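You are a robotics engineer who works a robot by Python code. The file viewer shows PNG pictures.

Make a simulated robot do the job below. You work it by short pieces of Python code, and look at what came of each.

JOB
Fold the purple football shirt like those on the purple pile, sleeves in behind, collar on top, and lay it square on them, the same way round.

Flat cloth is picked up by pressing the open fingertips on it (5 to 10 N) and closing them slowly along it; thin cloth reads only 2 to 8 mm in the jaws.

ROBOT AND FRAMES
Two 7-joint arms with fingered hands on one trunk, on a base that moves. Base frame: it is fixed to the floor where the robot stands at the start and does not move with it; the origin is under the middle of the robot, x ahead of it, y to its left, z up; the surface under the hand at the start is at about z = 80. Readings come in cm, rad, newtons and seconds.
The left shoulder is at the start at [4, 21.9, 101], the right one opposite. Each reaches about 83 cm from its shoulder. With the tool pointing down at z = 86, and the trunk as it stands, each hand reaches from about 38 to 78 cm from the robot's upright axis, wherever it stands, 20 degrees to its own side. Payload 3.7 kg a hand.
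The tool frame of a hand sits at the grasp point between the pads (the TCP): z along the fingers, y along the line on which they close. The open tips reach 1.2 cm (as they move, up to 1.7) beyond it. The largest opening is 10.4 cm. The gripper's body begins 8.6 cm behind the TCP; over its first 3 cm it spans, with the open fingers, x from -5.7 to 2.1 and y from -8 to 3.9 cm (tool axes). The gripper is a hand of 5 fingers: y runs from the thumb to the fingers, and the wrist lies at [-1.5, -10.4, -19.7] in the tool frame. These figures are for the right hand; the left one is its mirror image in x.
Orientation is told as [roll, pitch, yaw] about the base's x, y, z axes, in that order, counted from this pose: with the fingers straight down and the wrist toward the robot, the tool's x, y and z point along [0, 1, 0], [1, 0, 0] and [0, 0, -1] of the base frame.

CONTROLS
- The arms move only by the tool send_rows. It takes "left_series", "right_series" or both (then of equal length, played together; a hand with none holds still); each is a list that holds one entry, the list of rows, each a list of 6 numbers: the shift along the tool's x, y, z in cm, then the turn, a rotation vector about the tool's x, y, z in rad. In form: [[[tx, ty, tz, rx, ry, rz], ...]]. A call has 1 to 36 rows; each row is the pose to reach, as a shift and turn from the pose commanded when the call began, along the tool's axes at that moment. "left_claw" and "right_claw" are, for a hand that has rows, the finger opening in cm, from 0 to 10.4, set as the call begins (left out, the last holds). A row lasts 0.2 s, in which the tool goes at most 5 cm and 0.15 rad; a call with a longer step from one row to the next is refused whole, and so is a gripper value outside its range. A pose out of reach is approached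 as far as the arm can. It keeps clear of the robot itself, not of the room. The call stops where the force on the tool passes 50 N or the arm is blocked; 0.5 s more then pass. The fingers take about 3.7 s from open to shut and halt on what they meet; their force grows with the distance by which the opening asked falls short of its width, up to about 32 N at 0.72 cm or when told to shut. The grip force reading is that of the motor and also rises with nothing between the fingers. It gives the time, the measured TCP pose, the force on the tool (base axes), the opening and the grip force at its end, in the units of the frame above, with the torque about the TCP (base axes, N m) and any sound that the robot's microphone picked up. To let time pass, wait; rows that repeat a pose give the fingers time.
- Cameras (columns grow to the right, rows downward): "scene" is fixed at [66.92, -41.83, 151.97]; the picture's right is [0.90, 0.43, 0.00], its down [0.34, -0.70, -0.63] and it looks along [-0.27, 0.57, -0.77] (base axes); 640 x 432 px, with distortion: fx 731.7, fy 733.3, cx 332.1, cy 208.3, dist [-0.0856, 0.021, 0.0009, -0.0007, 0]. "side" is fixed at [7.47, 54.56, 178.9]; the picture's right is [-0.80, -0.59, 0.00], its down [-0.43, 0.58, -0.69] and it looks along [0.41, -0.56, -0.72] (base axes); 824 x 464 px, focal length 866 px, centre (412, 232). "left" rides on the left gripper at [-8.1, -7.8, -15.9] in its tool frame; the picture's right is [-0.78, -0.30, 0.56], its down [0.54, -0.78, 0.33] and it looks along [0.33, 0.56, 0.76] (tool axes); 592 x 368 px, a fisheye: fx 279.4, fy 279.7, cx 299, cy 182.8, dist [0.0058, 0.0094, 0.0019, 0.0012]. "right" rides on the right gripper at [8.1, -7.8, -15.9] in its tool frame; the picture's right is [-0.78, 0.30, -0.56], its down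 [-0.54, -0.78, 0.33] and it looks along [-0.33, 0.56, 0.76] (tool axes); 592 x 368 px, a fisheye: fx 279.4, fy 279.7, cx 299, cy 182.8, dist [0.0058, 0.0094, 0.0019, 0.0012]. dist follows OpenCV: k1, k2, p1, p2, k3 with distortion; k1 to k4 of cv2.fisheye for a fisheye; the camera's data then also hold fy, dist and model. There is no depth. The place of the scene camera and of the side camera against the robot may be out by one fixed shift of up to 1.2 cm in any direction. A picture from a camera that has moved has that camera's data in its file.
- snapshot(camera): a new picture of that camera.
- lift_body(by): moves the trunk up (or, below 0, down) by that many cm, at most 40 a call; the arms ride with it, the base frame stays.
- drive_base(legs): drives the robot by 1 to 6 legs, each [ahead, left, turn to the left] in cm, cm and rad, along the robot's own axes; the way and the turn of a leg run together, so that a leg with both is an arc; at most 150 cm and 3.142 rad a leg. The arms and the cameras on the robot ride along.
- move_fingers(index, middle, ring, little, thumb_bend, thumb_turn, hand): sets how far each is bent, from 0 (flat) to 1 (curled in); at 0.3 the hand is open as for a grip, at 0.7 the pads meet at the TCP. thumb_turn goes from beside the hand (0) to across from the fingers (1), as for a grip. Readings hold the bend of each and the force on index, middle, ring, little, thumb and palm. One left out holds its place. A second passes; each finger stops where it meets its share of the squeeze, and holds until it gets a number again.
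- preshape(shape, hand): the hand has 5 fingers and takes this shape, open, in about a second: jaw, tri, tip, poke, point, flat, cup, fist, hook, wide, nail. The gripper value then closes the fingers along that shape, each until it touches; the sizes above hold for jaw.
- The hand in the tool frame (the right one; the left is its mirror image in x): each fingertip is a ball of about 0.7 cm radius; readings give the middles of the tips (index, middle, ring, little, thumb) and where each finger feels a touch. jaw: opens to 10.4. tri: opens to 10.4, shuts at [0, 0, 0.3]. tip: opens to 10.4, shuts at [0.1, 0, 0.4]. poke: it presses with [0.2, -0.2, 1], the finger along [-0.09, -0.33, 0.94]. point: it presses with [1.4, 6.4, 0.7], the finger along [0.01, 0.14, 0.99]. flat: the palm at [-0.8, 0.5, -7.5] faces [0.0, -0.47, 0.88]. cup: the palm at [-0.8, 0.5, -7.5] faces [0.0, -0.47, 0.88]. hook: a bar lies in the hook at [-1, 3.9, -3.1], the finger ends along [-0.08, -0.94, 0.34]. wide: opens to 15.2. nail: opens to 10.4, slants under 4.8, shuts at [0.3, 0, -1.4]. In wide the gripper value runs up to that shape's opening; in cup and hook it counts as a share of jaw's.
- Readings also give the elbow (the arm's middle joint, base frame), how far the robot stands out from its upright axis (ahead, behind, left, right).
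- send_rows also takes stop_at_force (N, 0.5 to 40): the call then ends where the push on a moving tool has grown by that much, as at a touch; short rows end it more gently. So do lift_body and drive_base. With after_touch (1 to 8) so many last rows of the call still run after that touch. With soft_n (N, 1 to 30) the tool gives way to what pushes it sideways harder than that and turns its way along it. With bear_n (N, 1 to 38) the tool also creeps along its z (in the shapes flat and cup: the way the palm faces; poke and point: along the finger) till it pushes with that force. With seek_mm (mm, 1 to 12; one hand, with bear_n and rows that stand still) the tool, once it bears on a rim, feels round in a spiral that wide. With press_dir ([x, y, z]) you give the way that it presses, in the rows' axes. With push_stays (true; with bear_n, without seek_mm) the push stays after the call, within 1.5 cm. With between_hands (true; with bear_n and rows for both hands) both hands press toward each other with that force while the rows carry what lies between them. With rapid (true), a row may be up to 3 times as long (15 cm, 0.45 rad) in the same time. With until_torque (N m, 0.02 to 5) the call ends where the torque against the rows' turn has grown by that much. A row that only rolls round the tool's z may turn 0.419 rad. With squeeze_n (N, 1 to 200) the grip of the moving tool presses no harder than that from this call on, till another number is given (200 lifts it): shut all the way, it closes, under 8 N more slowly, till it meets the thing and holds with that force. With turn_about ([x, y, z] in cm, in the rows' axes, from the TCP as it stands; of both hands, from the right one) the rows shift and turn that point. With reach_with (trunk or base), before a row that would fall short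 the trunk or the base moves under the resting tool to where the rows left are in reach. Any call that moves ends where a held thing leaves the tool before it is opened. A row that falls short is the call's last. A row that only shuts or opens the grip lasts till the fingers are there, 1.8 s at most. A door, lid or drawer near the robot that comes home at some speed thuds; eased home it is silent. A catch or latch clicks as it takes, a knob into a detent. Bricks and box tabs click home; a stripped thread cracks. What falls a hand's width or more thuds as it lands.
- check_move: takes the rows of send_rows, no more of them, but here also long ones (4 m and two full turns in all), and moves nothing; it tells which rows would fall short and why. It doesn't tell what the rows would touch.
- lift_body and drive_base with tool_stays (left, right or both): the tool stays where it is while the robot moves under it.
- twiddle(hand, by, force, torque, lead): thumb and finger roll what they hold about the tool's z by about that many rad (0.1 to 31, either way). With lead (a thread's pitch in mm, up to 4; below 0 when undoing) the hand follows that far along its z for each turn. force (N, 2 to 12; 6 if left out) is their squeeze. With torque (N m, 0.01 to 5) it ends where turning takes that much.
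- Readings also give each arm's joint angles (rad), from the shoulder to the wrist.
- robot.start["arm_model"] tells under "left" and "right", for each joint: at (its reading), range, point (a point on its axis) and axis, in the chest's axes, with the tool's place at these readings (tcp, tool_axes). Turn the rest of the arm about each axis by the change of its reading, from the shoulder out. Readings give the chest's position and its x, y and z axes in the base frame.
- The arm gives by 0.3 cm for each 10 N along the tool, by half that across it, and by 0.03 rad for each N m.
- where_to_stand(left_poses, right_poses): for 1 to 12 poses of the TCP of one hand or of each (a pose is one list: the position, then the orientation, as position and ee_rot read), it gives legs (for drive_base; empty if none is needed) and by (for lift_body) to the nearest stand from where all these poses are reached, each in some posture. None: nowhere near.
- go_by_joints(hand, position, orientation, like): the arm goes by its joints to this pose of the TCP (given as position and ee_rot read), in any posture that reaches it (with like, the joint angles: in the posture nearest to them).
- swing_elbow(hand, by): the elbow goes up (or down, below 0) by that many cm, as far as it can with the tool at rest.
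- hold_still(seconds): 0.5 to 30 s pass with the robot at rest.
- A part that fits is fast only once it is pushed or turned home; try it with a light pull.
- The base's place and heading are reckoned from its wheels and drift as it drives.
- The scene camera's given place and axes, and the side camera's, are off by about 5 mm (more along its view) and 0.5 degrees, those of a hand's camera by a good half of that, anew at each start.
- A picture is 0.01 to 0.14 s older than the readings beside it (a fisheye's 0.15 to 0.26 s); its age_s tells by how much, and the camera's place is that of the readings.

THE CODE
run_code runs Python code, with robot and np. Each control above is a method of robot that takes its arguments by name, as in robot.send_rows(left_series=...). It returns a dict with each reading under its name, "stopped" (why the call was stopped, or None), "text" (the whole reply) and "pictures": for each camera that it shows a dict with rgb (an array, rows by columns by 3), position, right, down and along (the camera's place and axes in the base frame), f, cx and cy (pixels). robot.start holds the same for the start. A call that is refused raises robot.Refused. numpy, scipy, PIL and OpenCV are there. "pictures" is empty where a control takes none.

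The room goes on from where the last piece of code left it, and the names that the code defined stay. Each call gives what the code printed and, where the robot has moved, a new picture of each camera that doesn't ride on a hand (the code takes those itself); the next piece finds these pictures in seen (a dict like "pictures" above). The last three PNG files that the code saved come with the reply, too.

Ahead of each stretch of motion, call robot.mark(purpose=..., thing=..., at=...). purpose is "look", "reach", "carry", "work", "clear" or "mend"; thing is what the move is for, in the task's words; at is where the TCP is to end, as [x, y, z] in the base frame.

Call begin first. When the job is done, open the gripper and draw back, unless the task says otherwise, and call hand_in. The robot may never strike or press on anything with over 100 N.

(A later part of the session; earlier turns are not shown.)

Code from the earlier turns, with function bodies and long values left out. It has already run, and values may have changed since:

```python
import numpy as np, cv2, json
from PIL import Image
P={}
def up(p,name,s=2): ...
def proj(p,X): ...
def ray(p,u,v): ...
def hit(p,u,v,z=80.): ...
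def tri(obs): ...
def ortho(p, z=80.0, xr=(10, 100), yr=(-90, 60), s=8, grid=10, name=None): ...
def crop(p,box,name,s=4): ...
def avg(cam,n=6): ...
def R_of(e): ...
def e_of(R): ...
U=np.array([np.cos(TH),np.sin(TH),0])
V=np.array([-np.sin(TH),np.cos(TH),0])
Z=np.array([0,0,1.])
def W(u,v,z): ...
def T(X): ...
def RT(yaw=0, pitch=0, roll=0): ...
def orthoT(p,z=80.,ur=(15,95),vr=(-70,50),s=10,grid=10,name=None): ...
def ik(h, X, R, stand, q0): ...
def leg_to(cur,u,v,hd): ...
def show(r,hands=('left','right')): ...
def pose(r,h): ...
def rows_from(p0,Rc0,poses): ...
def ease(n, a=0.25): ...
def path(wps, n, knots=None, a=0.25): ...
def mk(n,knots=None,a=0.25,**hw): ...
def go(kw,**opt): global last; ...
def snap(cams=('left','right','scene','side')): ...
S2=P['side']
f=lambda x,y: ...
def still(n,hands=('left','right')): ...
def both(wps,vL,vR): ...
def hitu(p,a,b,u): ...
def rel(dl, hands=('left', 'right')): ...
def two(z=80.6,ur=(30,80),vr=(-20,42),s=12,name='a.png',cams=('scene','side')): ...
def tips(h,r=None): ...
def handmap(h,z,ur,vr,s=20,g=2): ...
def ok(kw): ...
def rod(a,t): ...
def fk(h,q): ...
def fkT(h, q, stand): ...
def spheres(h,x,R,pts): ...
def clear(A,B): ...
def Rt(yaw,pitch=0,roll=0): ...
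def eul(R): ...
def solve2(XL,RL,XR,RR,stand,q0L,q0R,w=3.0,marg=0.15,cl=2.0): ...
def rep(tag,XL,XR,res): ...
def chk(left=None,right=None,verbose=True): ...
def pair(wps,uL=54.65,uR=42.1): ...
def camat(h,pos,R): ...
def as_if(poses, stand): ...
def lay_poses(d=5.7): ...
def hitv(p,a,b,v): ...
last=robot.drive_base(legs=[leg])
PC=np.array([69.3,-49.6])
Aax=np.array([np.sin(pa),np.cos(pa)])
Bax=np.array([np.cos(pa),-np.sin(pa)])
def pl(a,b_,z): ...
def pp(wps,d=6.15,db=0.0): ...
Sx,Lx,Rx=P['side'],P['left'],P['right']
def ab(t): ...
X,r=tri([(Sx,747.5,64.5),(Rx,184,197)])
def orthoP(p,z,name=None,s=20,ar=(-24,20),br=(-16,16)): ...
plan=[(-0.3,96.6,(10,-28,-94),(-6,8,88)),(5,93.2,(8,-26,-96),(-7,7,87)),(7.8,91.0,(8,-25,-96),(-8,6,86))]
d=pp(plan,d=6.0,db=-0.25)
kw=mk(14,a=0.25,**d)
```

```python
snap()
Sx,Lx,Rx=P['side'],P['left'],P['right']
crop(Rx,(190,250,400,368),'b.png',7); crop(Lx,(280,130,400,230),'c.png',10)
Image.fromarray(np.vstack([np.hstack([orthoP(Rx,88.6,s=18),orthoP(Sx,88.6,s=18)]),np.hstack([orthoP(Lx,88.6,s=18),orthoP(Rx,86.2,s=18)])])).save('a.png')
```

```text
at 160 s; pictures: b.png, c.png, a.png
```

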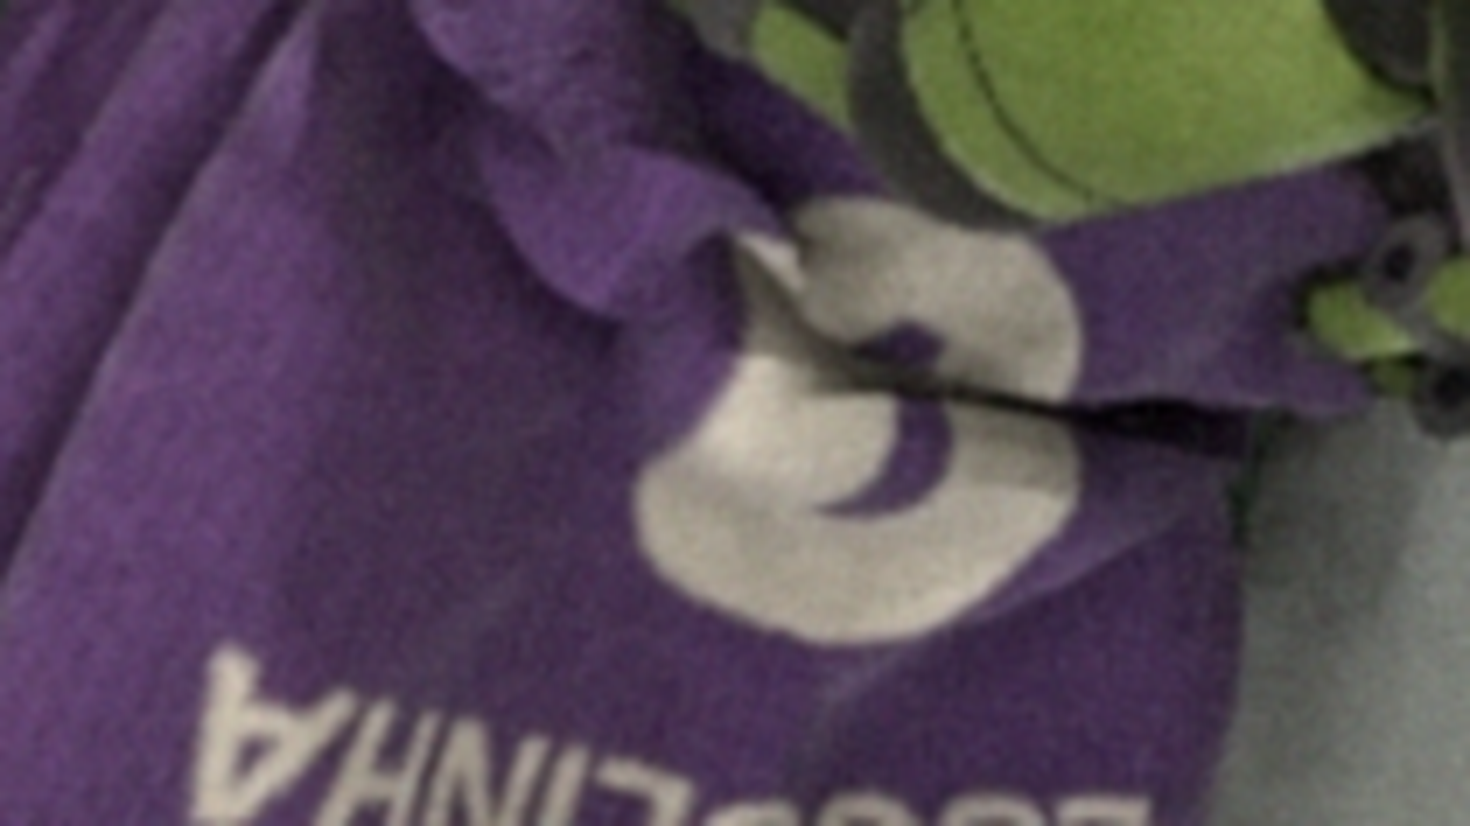

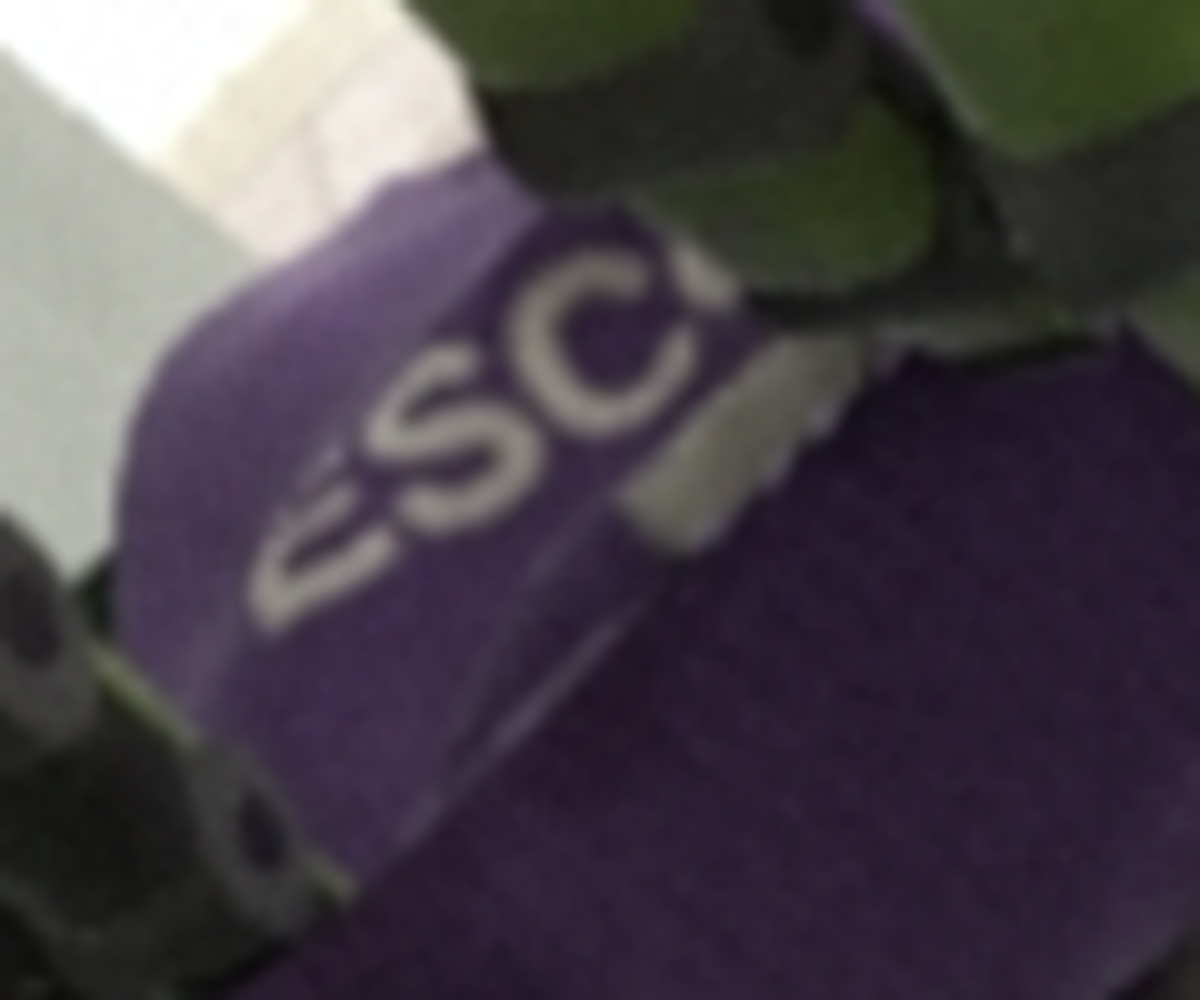

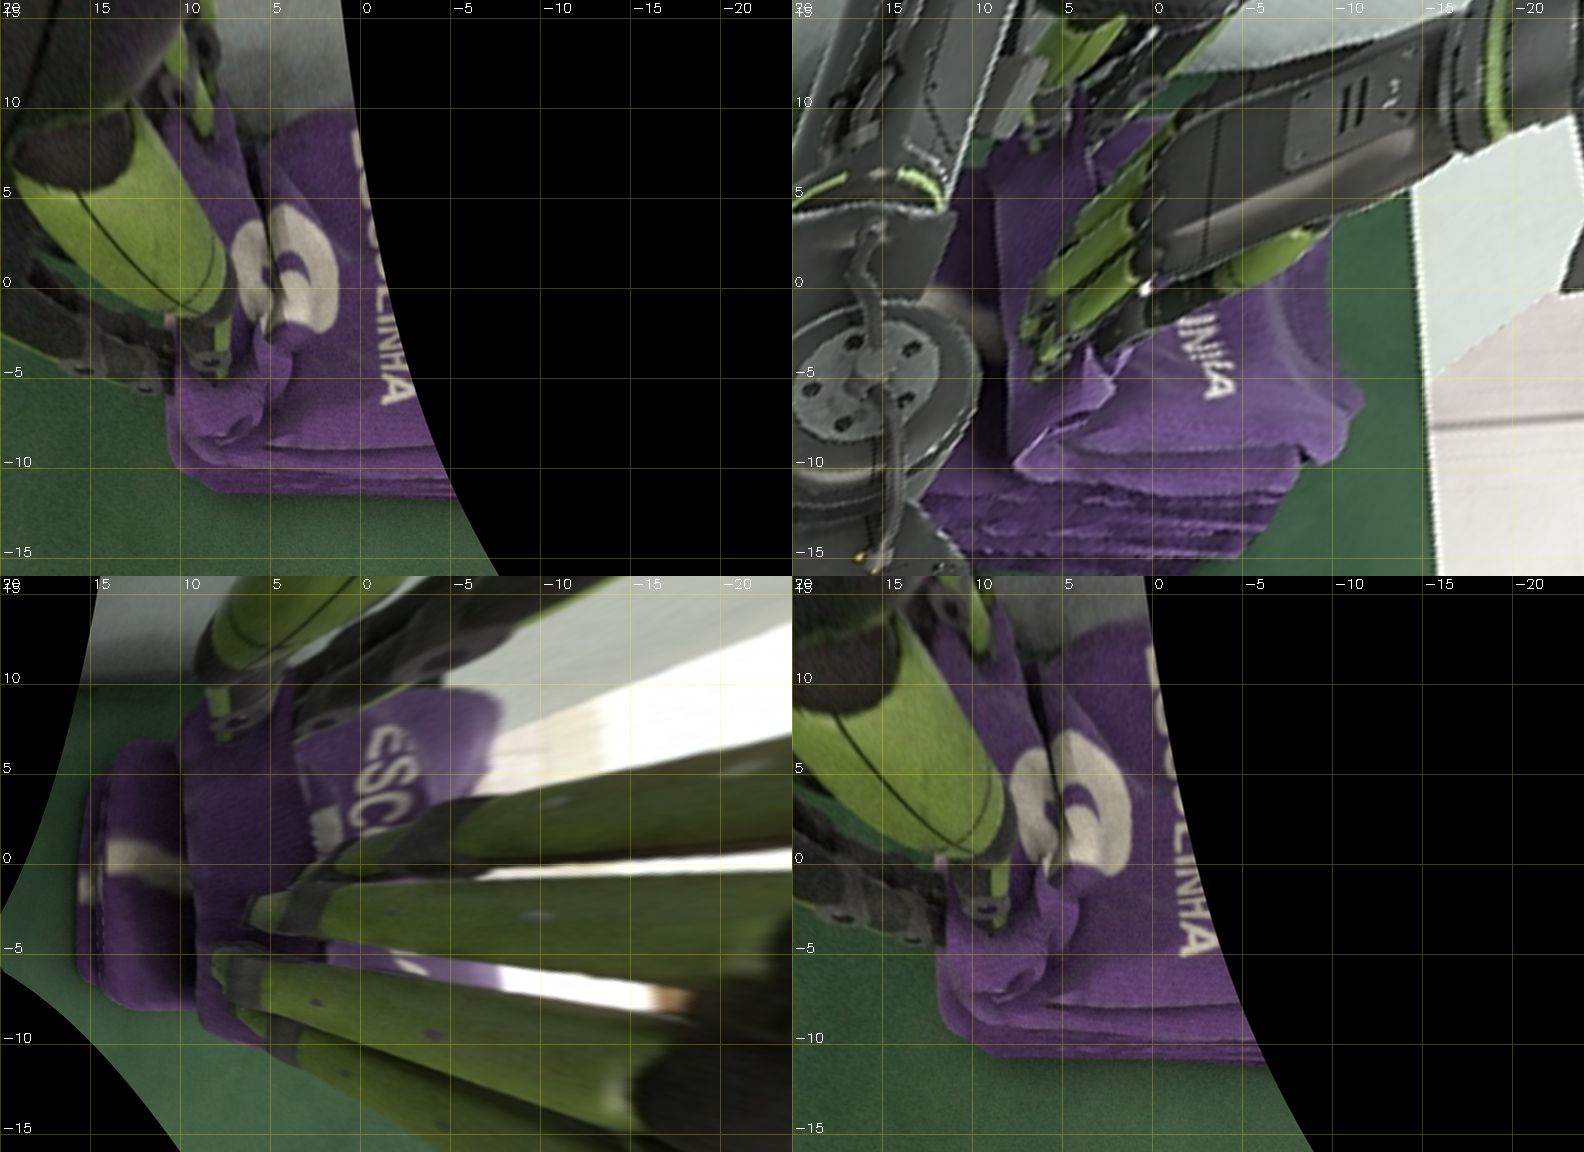

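```python
kw=mk(6,left=[(W(*pl(8.2,5.7,89.2)),RT(-96,-25,8))],right=[(W(*pl(9.4,-6.25,89.6)),RT(84,6,-9))])
if ok(kw): go(kw)
snap()
Sx,Lx,Rx=P['side'],P['left'],P['right']
up(P['right'],'b.png');up(P['left'],'c.png');crop(P['side'],(530,0,824,200),'a.png',5)
```

```text
left max step 0.4 0.001
right max step 0.5 0.009
t 164.5 stopped None
left uvz [ 75.54 -41.75  89.28] rpy [  8.1 -25.2 -96.1] F [-1.81  1.48  2.3 ] w 0.0 g 32.0 ff [0.1, 0.0, 0.1, 0.1, 0.0, 0.0] q [ 1.42  0.45 -1.21  0.53  2.3  -1.24 -1.5 ]
right uvz [ 63.7  -39.75  89.58] rpy [-8.9  5.6 84.2] F [ 0.62 -0.84  0.5 ] w 0.21 g 31.8 ff [0.1, 0.1, 0.0, 0.0, 0.1, 0.0] q [ 1.61 -0.22 -1.45  0.6   1.89 -1.25 -1.07]
base [  6.   -36.95] -18.3 chest z 106.39
at 167 s; pictures: scene, side, b.png, c.png, a.png
```

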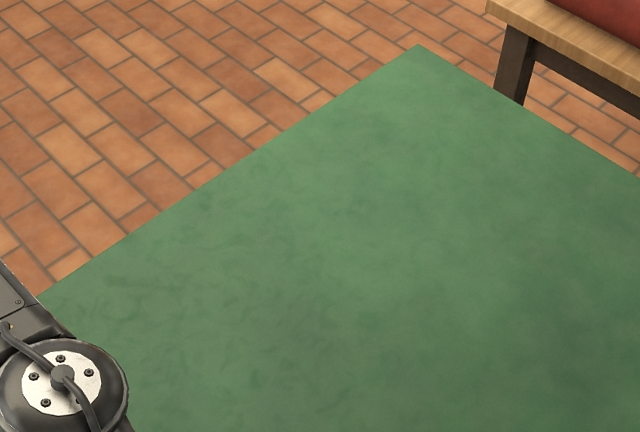

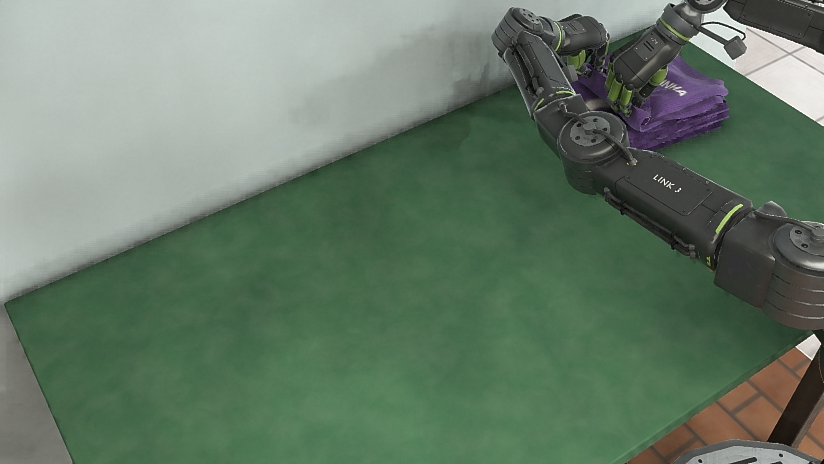

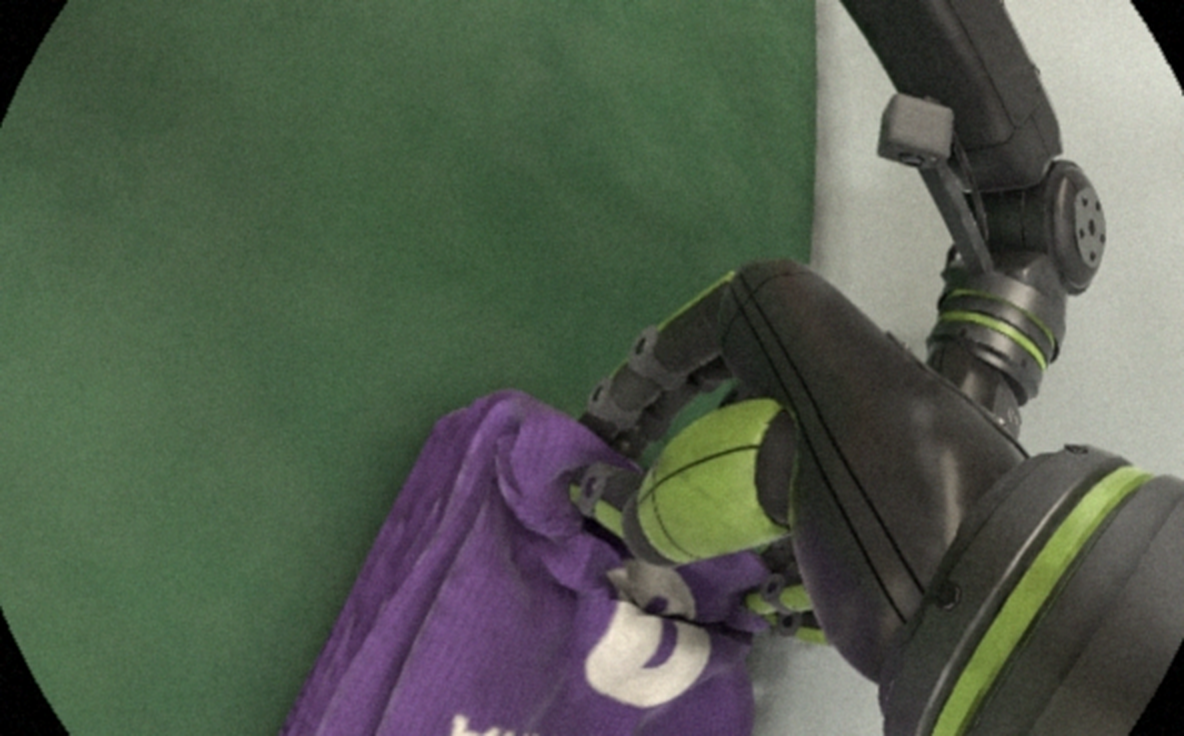

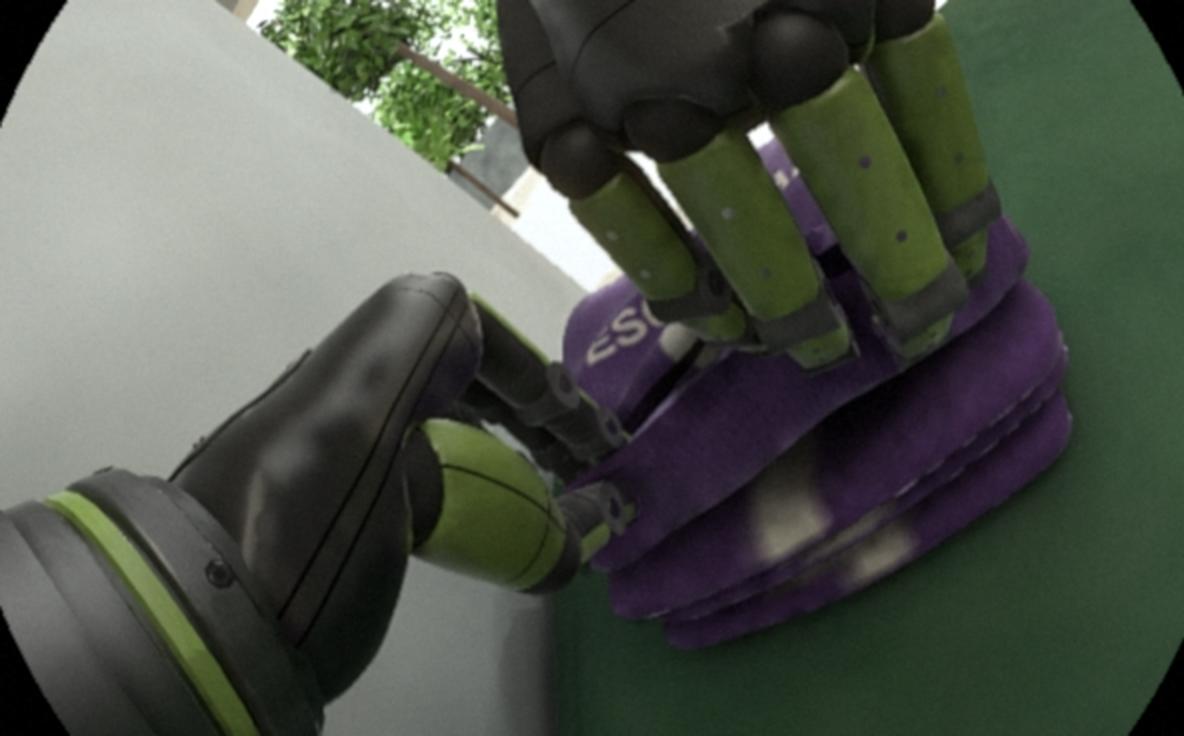

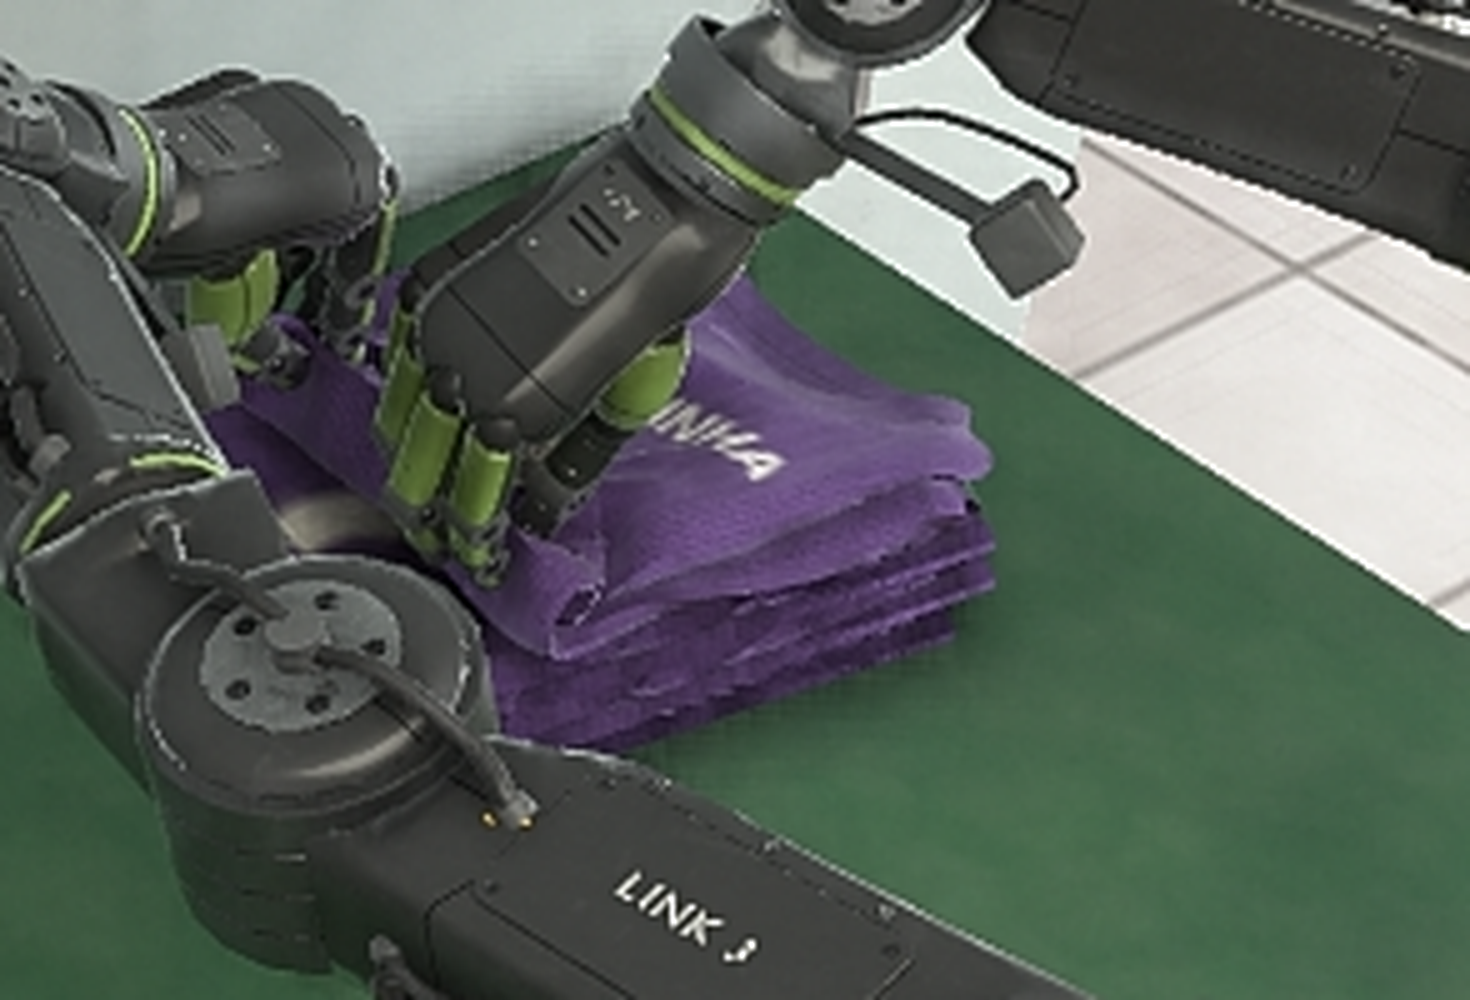

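```python
robot.mark(purpose='clear',thing='folded purple shirt',at=W(*pl(14,5.7,93)).tolist())
go(rel([(0,0,0.15),(0,0,0.35),(0,0,0.55),(0,0,0.75),(0,0,0.9),(0,0,1.0),(0,0,1.1)]),left_claw=5.5,right_claw=5.5)
snap()
print([ab(t) for t in tips('left')],[ab(t) for t in tips('right')])
up(P['right'],'b.png');up(P['left'],'c.png');crop(P['side'],(530,0,824,200),'a.png',5)
```

```text
t 169.2 stopped None
left uvz [ 75.52 -41.79  90.27] rpy [  8.1 -25.1 -96. ] F [-0.93  0.52 -0.9 ] w 5.52 g 0.1 ff [0.1, 0.0, 0.0, 0.0, 0.0, 0.0] q [ 1.43  0.46 -1.2   0.55  2.29 -1.24 -1.48]
right uvz [ 63.73 -39.74  90.7 ] rpy [-8.8  5.6 84.1] F [ 0.29 -0.21 -0.2 ] w 5.46 g 0.1 ff [0.0, 0.1, 0.0, 0.1, 0.0, 0.0] q [ 1.63 -0.22 -1.44  0.59  1.89 -1.26 -1.07]
base [  6.   -36.95] -18.3 chest z 106.38
[array([ 4.98,  4.97, 91.28]), array([ 4.91,  6.66, 91.6 ]), array([ 5.11,  8.3 , 92.1 ]), array([ 5.53,  9.62, 93.51]), array([11.36,  5.83, 88.48])] [array([12.84, -6.73, 89.88]), array([12.82, -4.98, 90.07]), array([12.84, -3.41, 90.69]), array([13.12, -2.02, 92.15]), array([ 5.93, -6.41, 90.73])]
at 172 s; pictures: scene, side, b.png, c.png, a.png
```

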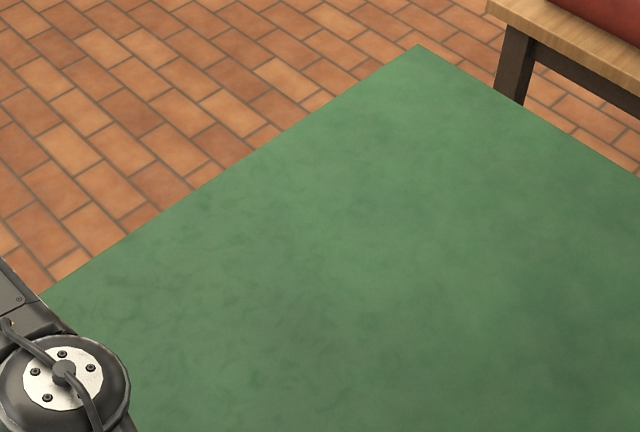

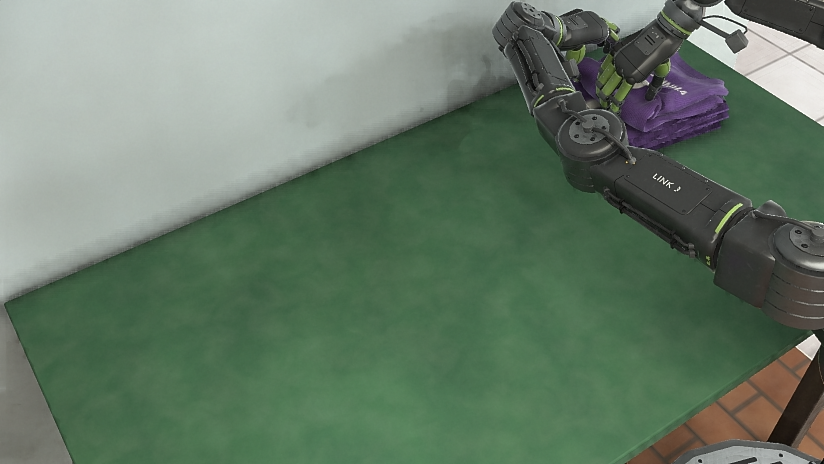

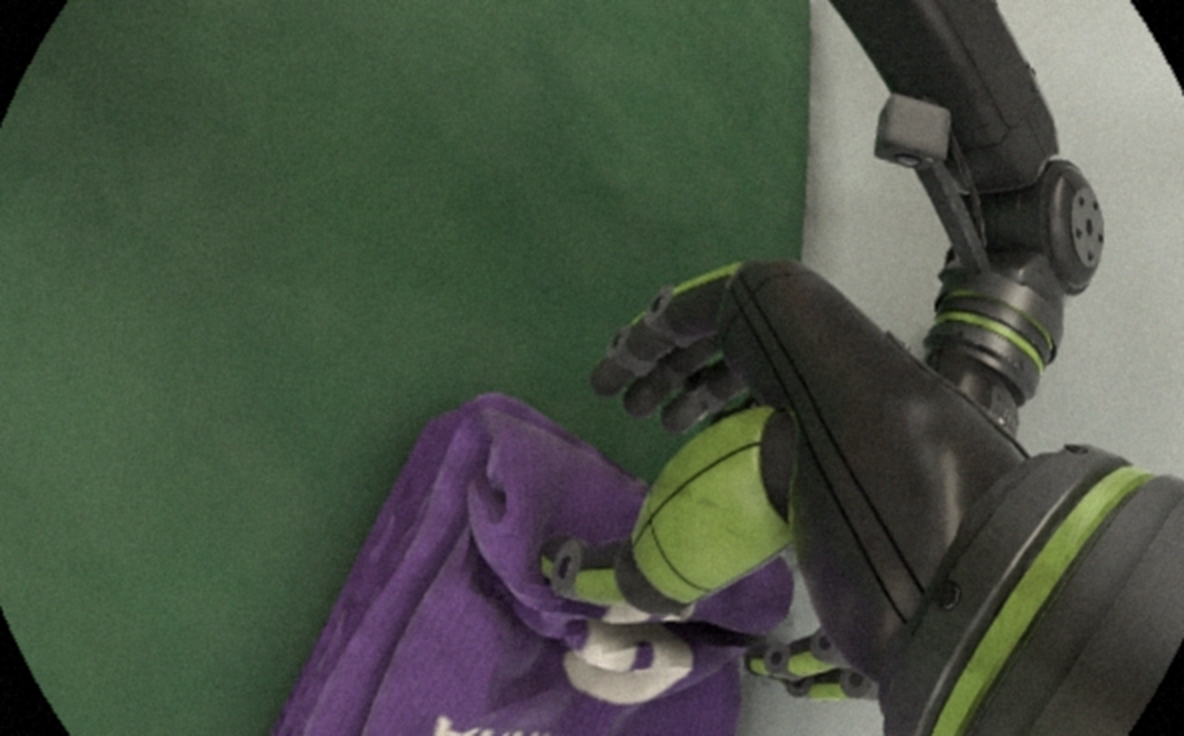

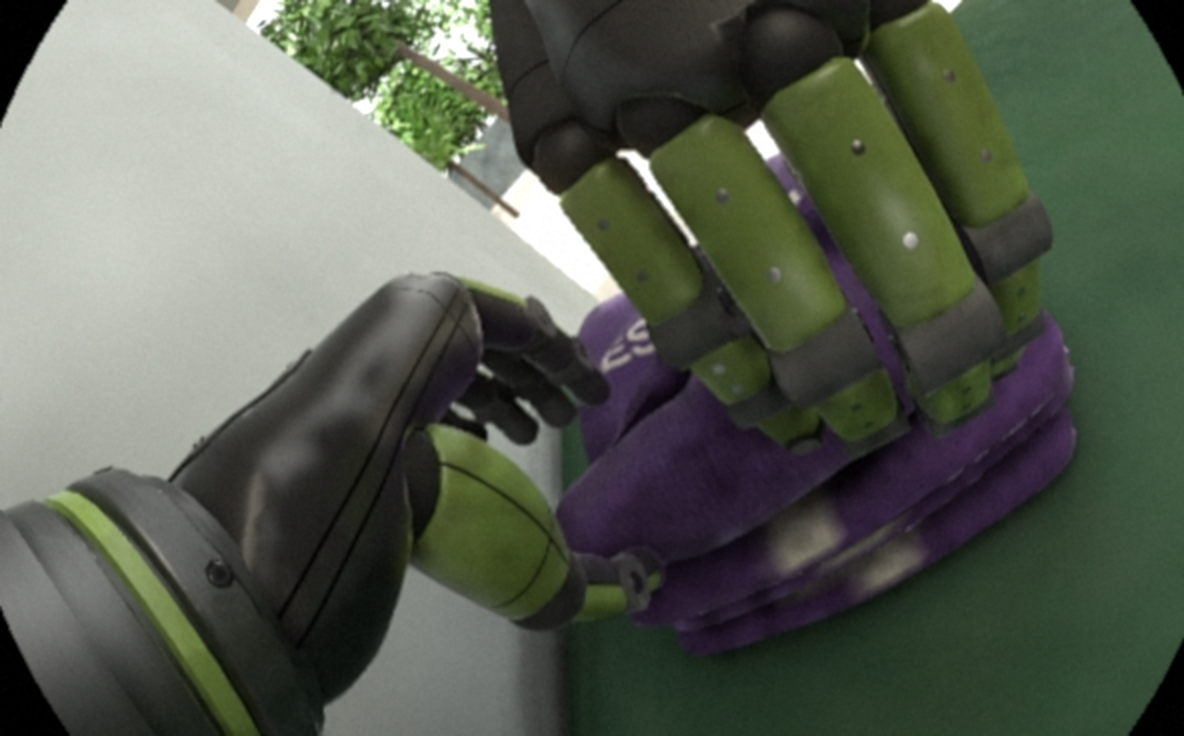

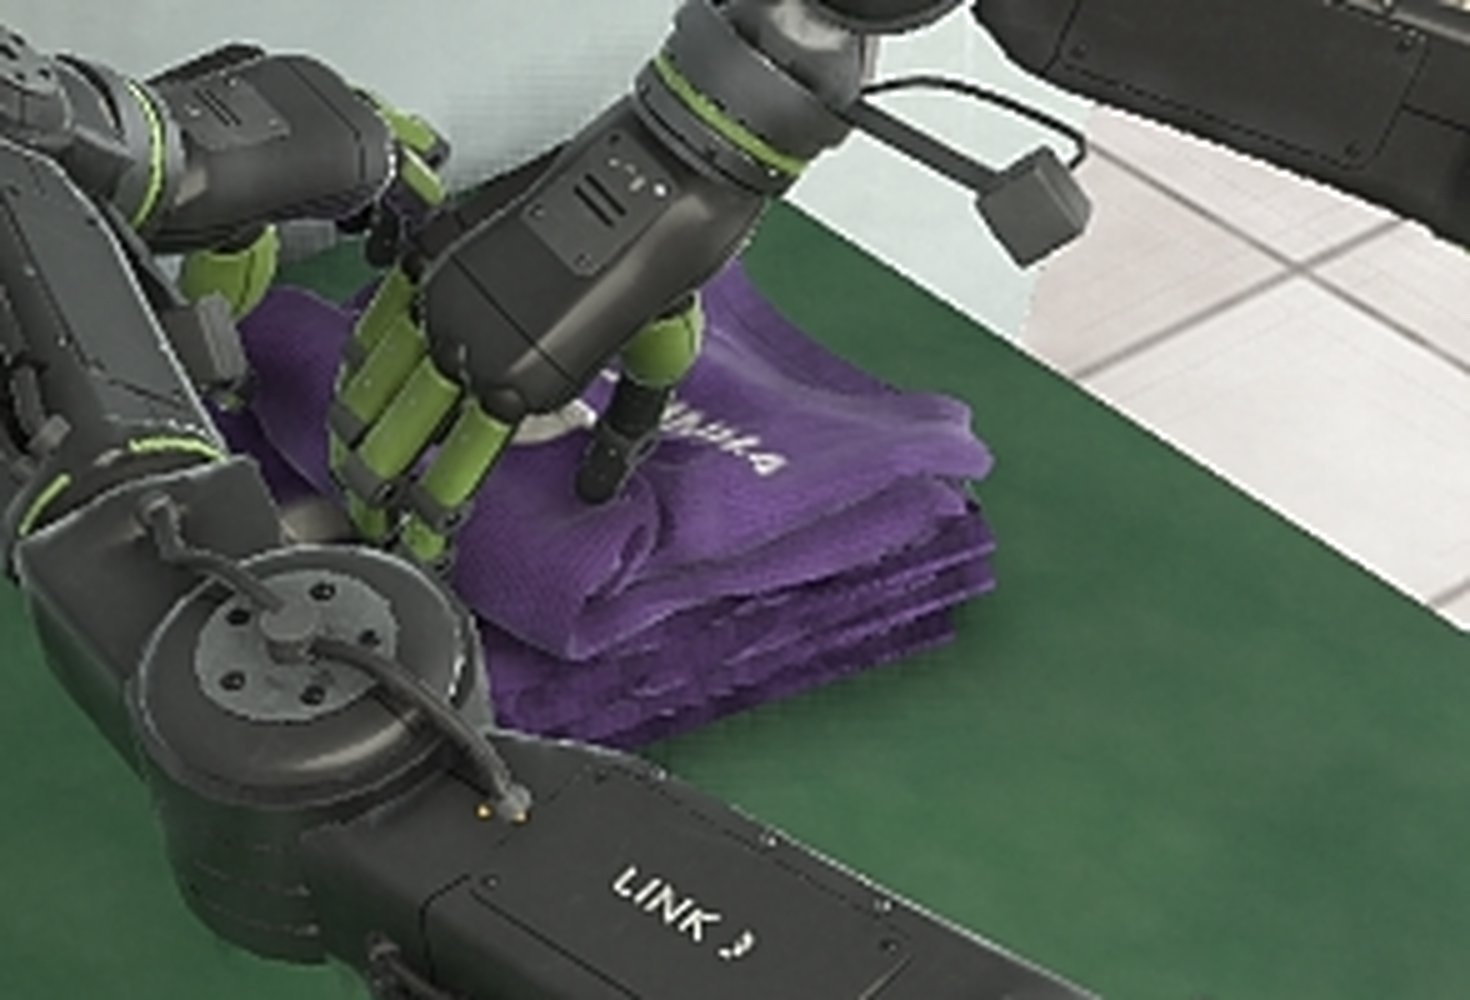

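```python
snap()
print(P.keys())
up(P['right'],'r.png'); up(P['left'],'l.png'); crop(P['side'],(530,0,824,200),'s.png',4)
print(last['text'][:3000])
```

```text
dict_keys(['left', 'right', 'scene', 'side'])
clock: 169.2
left_position: [56.9, -64.9, 90.27]
left_ee_rot: [0.141, -0.438, -2.021]
left_contact_force: [-0.7, 0.8, -0.9]
left_torque: [-0.15, -0.03, 0.11]
left_width: 5.52
left_grip_force: 0.1
left_shape: jaw
left_bend: [0.49, 0.49, 0.49, 0.49, 0.5, 1.0]
left_finger forces: [0.1, 0.0, 0.0, 0.0, 0.0, 0.0]
left_fingertips: [[-0.64, 3.39, 0.39], [1.08, 3.53, 0.34], [2.77, 3.51, 0.01], [4.27, 3.69, -1.26], [0.02, -3.6, 0.3]]
left_joint angles: [1.433, 0.459, -1.204, 0.552, 2.288, -1.241, -1.477]
left_elbow: [39.99, -30.19, 103.1]
right_position: [46.5, -58.98, 90.7]
right_ee_rot: [-0.153, 0.097, 1.122]
right_contact_force: [0.2, -0.3, -0.2]
right_torque: [0.07, 0.01, 0.01]
right_width: 5.46
right_grip_force: 0.1
right_shape: jaw
right_bend: [0.49, 0.49, 0.48, 0.49, 0.5, 1.0]
right_finger forces: [0.0, 0.1, 0.0, 0.1, 0.0, 0.0]
right_fingertips: [[0.67, 3.44, 0.39], [-1.09, 3.46, 0.47], [-2.74, 3.47, 0.09], [-4.33, 3.65, -1.17], [0.09, -3.51, 0.3]]
right_joint angles: [1.627, -0.222, -1.438, 0.595, 1.888, -1.265, -1.066]
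right_elbow: [12.0, -68.3, 108.38]
left joints allow a turn about the tool's z of: [0.0, -0.873]
right joints allow a turn about the tool's z of: [2.094, 0.0]
trunk travel left (down, up): [-30.2, 17.0]
robot x, y, heading: [-6.87, -36.8, -0.665]
stands out: [73.0, 40.0, 41.0, 28.0]
chest position: [-6.82, -36.98, 106.38]
chest axes: [[0.7886, -0.6149, -0.0032], [0.6149, 0.7886, -0.0017], [0.0036, -0.0006, 1.0]]
at 176 s; pictures: r.png, l.png, s.png
```

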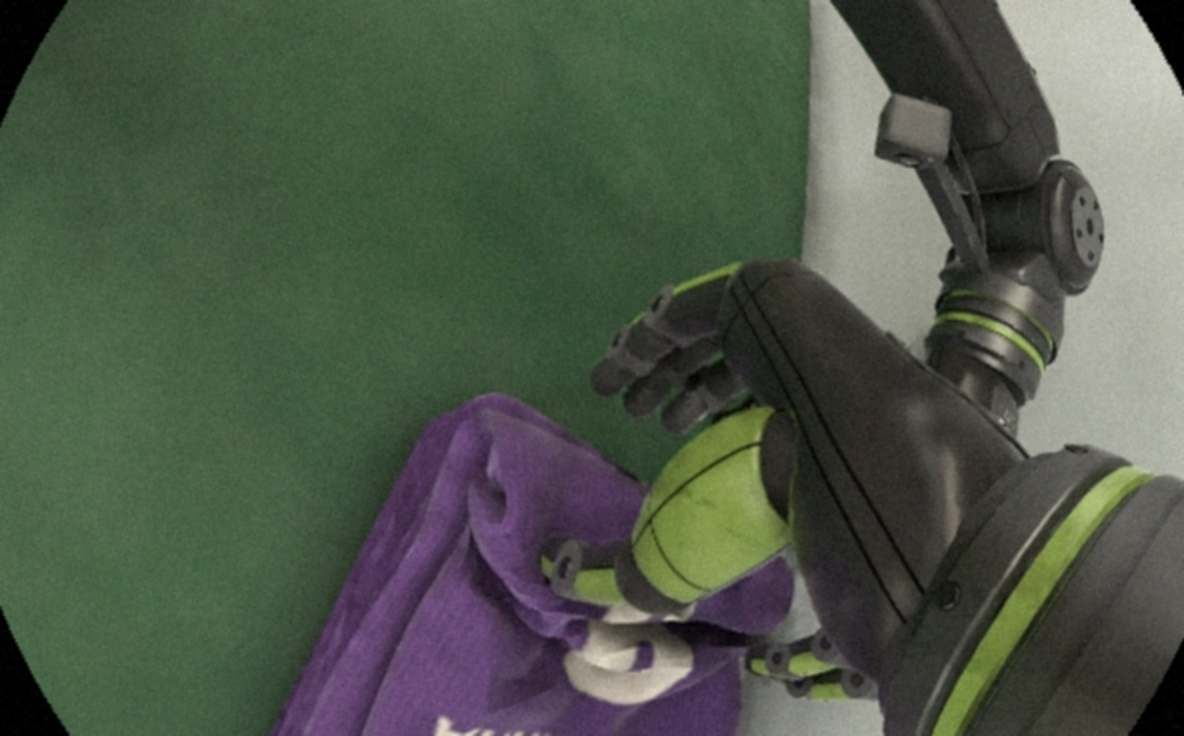

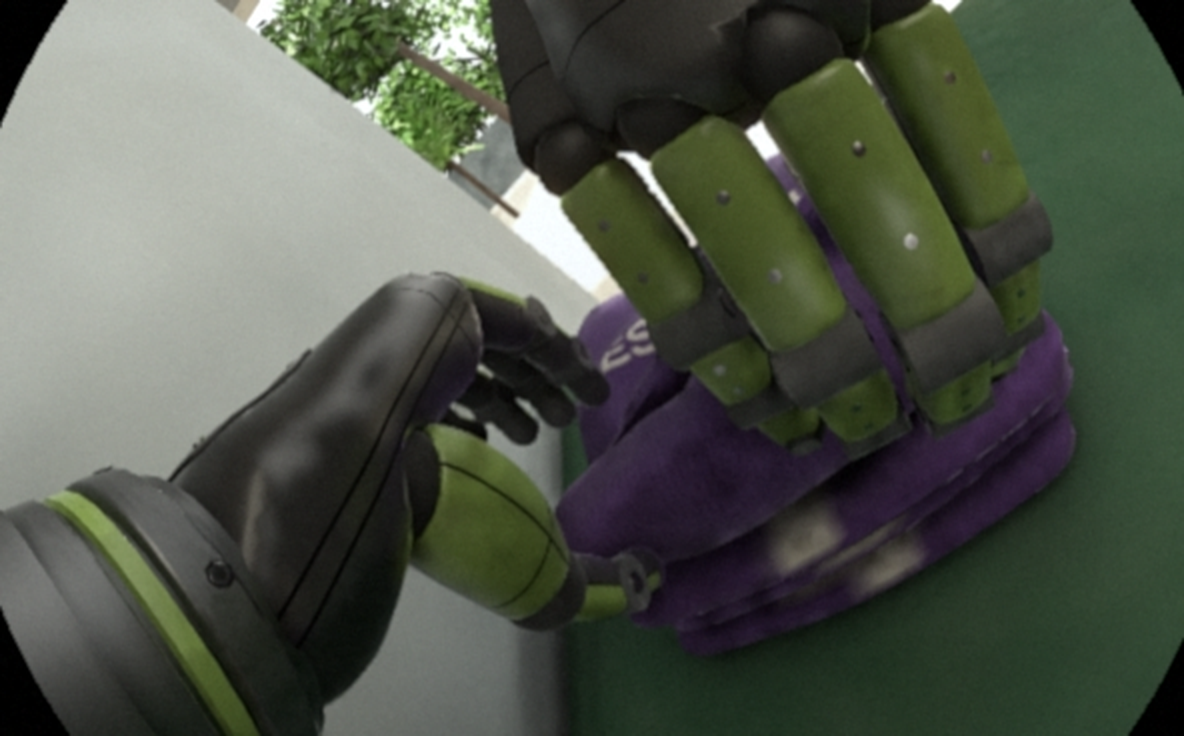

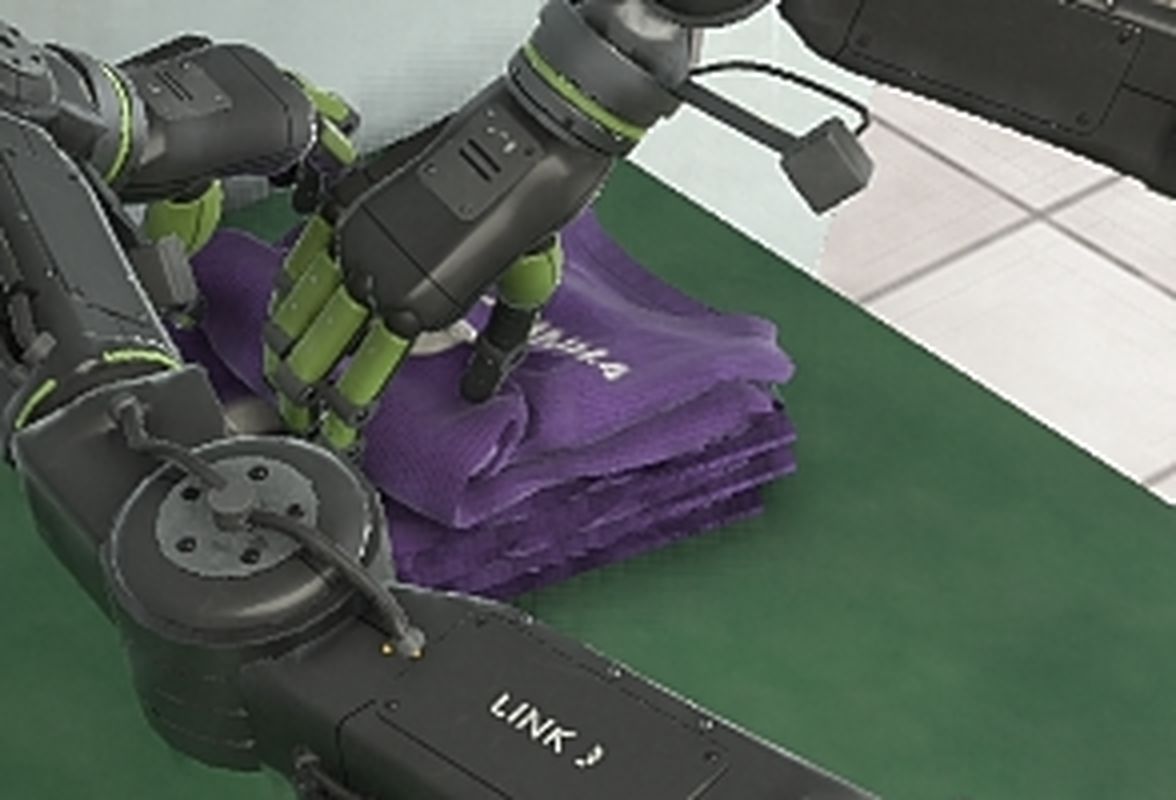

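```python
def tp(h,a,b,z,rpy):
    R=RT(rpy[2],rpy[1],rpy[0]); t=np.array([1.1,5.9,0.4]) if h=='left' else np.array([0,-6,0.2])
    return (W(*pl(a,b,z))-R@t,R)
def showtips(h,pr):
    ts=np.array([[0.6,5.9,0.3],[-1.1,5.9,0.4],[-2.8,6,0],[-4.3,5.7,-1.9],[0,-6,0.2]])
    if h=='left': ts[:,0]*=-1
    print(h,[np.round(ab(T(pr[0]+pr[1]@t)),1).tolist() for t in ts])
for h in ('left','right'): print(h,[np.round(ab(t),1).tolist() for t in tips(h)])
for pl_ in (-15,-10,-5,0,5):
    L=[tp('left',2.6,6.0,92.0,(8,(pl_-25)/2,-95)),tp('left',2.3,6.0,89.8,(8,pl_,-94)),tp('left',12.5,6.0,89.4,(8,pl_+2,-93))]
    R=[tp('right',3.2,-6.0,92.0,(-10,-2,83)),tp('right',2.3,-6.0,89.8,(-12,-8,82)),tp('right',12.5,-6.0,89.4,(-16,-10,78))]
    kw=mk(24,left=L,right=R); print(pl_,ok(kw))
for p in L: showtips('left',p)
for p in R: showtips('right',p)
a=orthoP(P['right'],89.5,None); b=orthoP(P['side'],89.5,None); Image.fromarray(np.vstack([a,b])).save('o.png')
```

```text
left [[5.0, 5.0, 91.3], [4.9, 6.7, 91.6], [5.1, 8.3, 92.1], [5.5, 9.6, 93.5], [11.4, 5.8, 88.5]]
right [[12.8, -6.7, 89.9], [12.8, -5.0, 90.1], [12.8, -3.4, 90.7], [13.1, -2.0, 92.2], [5.9, -6.4, 90.7]]
left max step 1.11 0.033
right max step 1.21 0.041
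-15 True
left max step 1.14 0.048
right max step 1.21 0.041
-10 True
left max step 1.17 0.063
right max step 1.21 0.041
-5 True
left max step 1.21 0.077
right max step 1.21 0.041
0 True
left max step 1.25 0.091
right max step 1.21 0.041
5 True
left [[2.6, 4.3, 91.9], [2.6, 6.0, 92.0], [2.6, 7.6, 92.6], [3.2, 8.9, 94.6], [14.3, 5.1, 90.0]]
left [[2.3, 4.3, 89.7], [2.3, 6.0, 89.8], [2.1, 7.6, 90.4], [2.3, 8.8, 92.5], [14.2, 4.9, 90.9]]
left [[12.5, 4.3, 89.3], [12.5, 6.0, 89.4], [12.4, 7.6, 90.0], [12.4, 8.9, 92.1], [24.3, 4.7, 90.9]]
right [[15.1, -5.9, 92.2], [15.0, -4.3, 92.4], [15.0, -2.7, 93.1], [14.6, -1.5, 95.2], [3.2, -6.0, 92.0]]
right [[14.1, -5.7, 91.2], [14.0, -4.1, 91.5], [13.9, -2.5, 92.2], [13.2, -1.5, 94.3], [2.3, -6.0, 89.8]]
right [[24.2, -4.9, 91.2], [23.9, -3.3, 91.6], [23.7, -1.8, 92.4], [22.9, -1.0, 94.6], [12.5, -6.0, 89.4]]
at 180 s; pictures: scene, side, o.png
```

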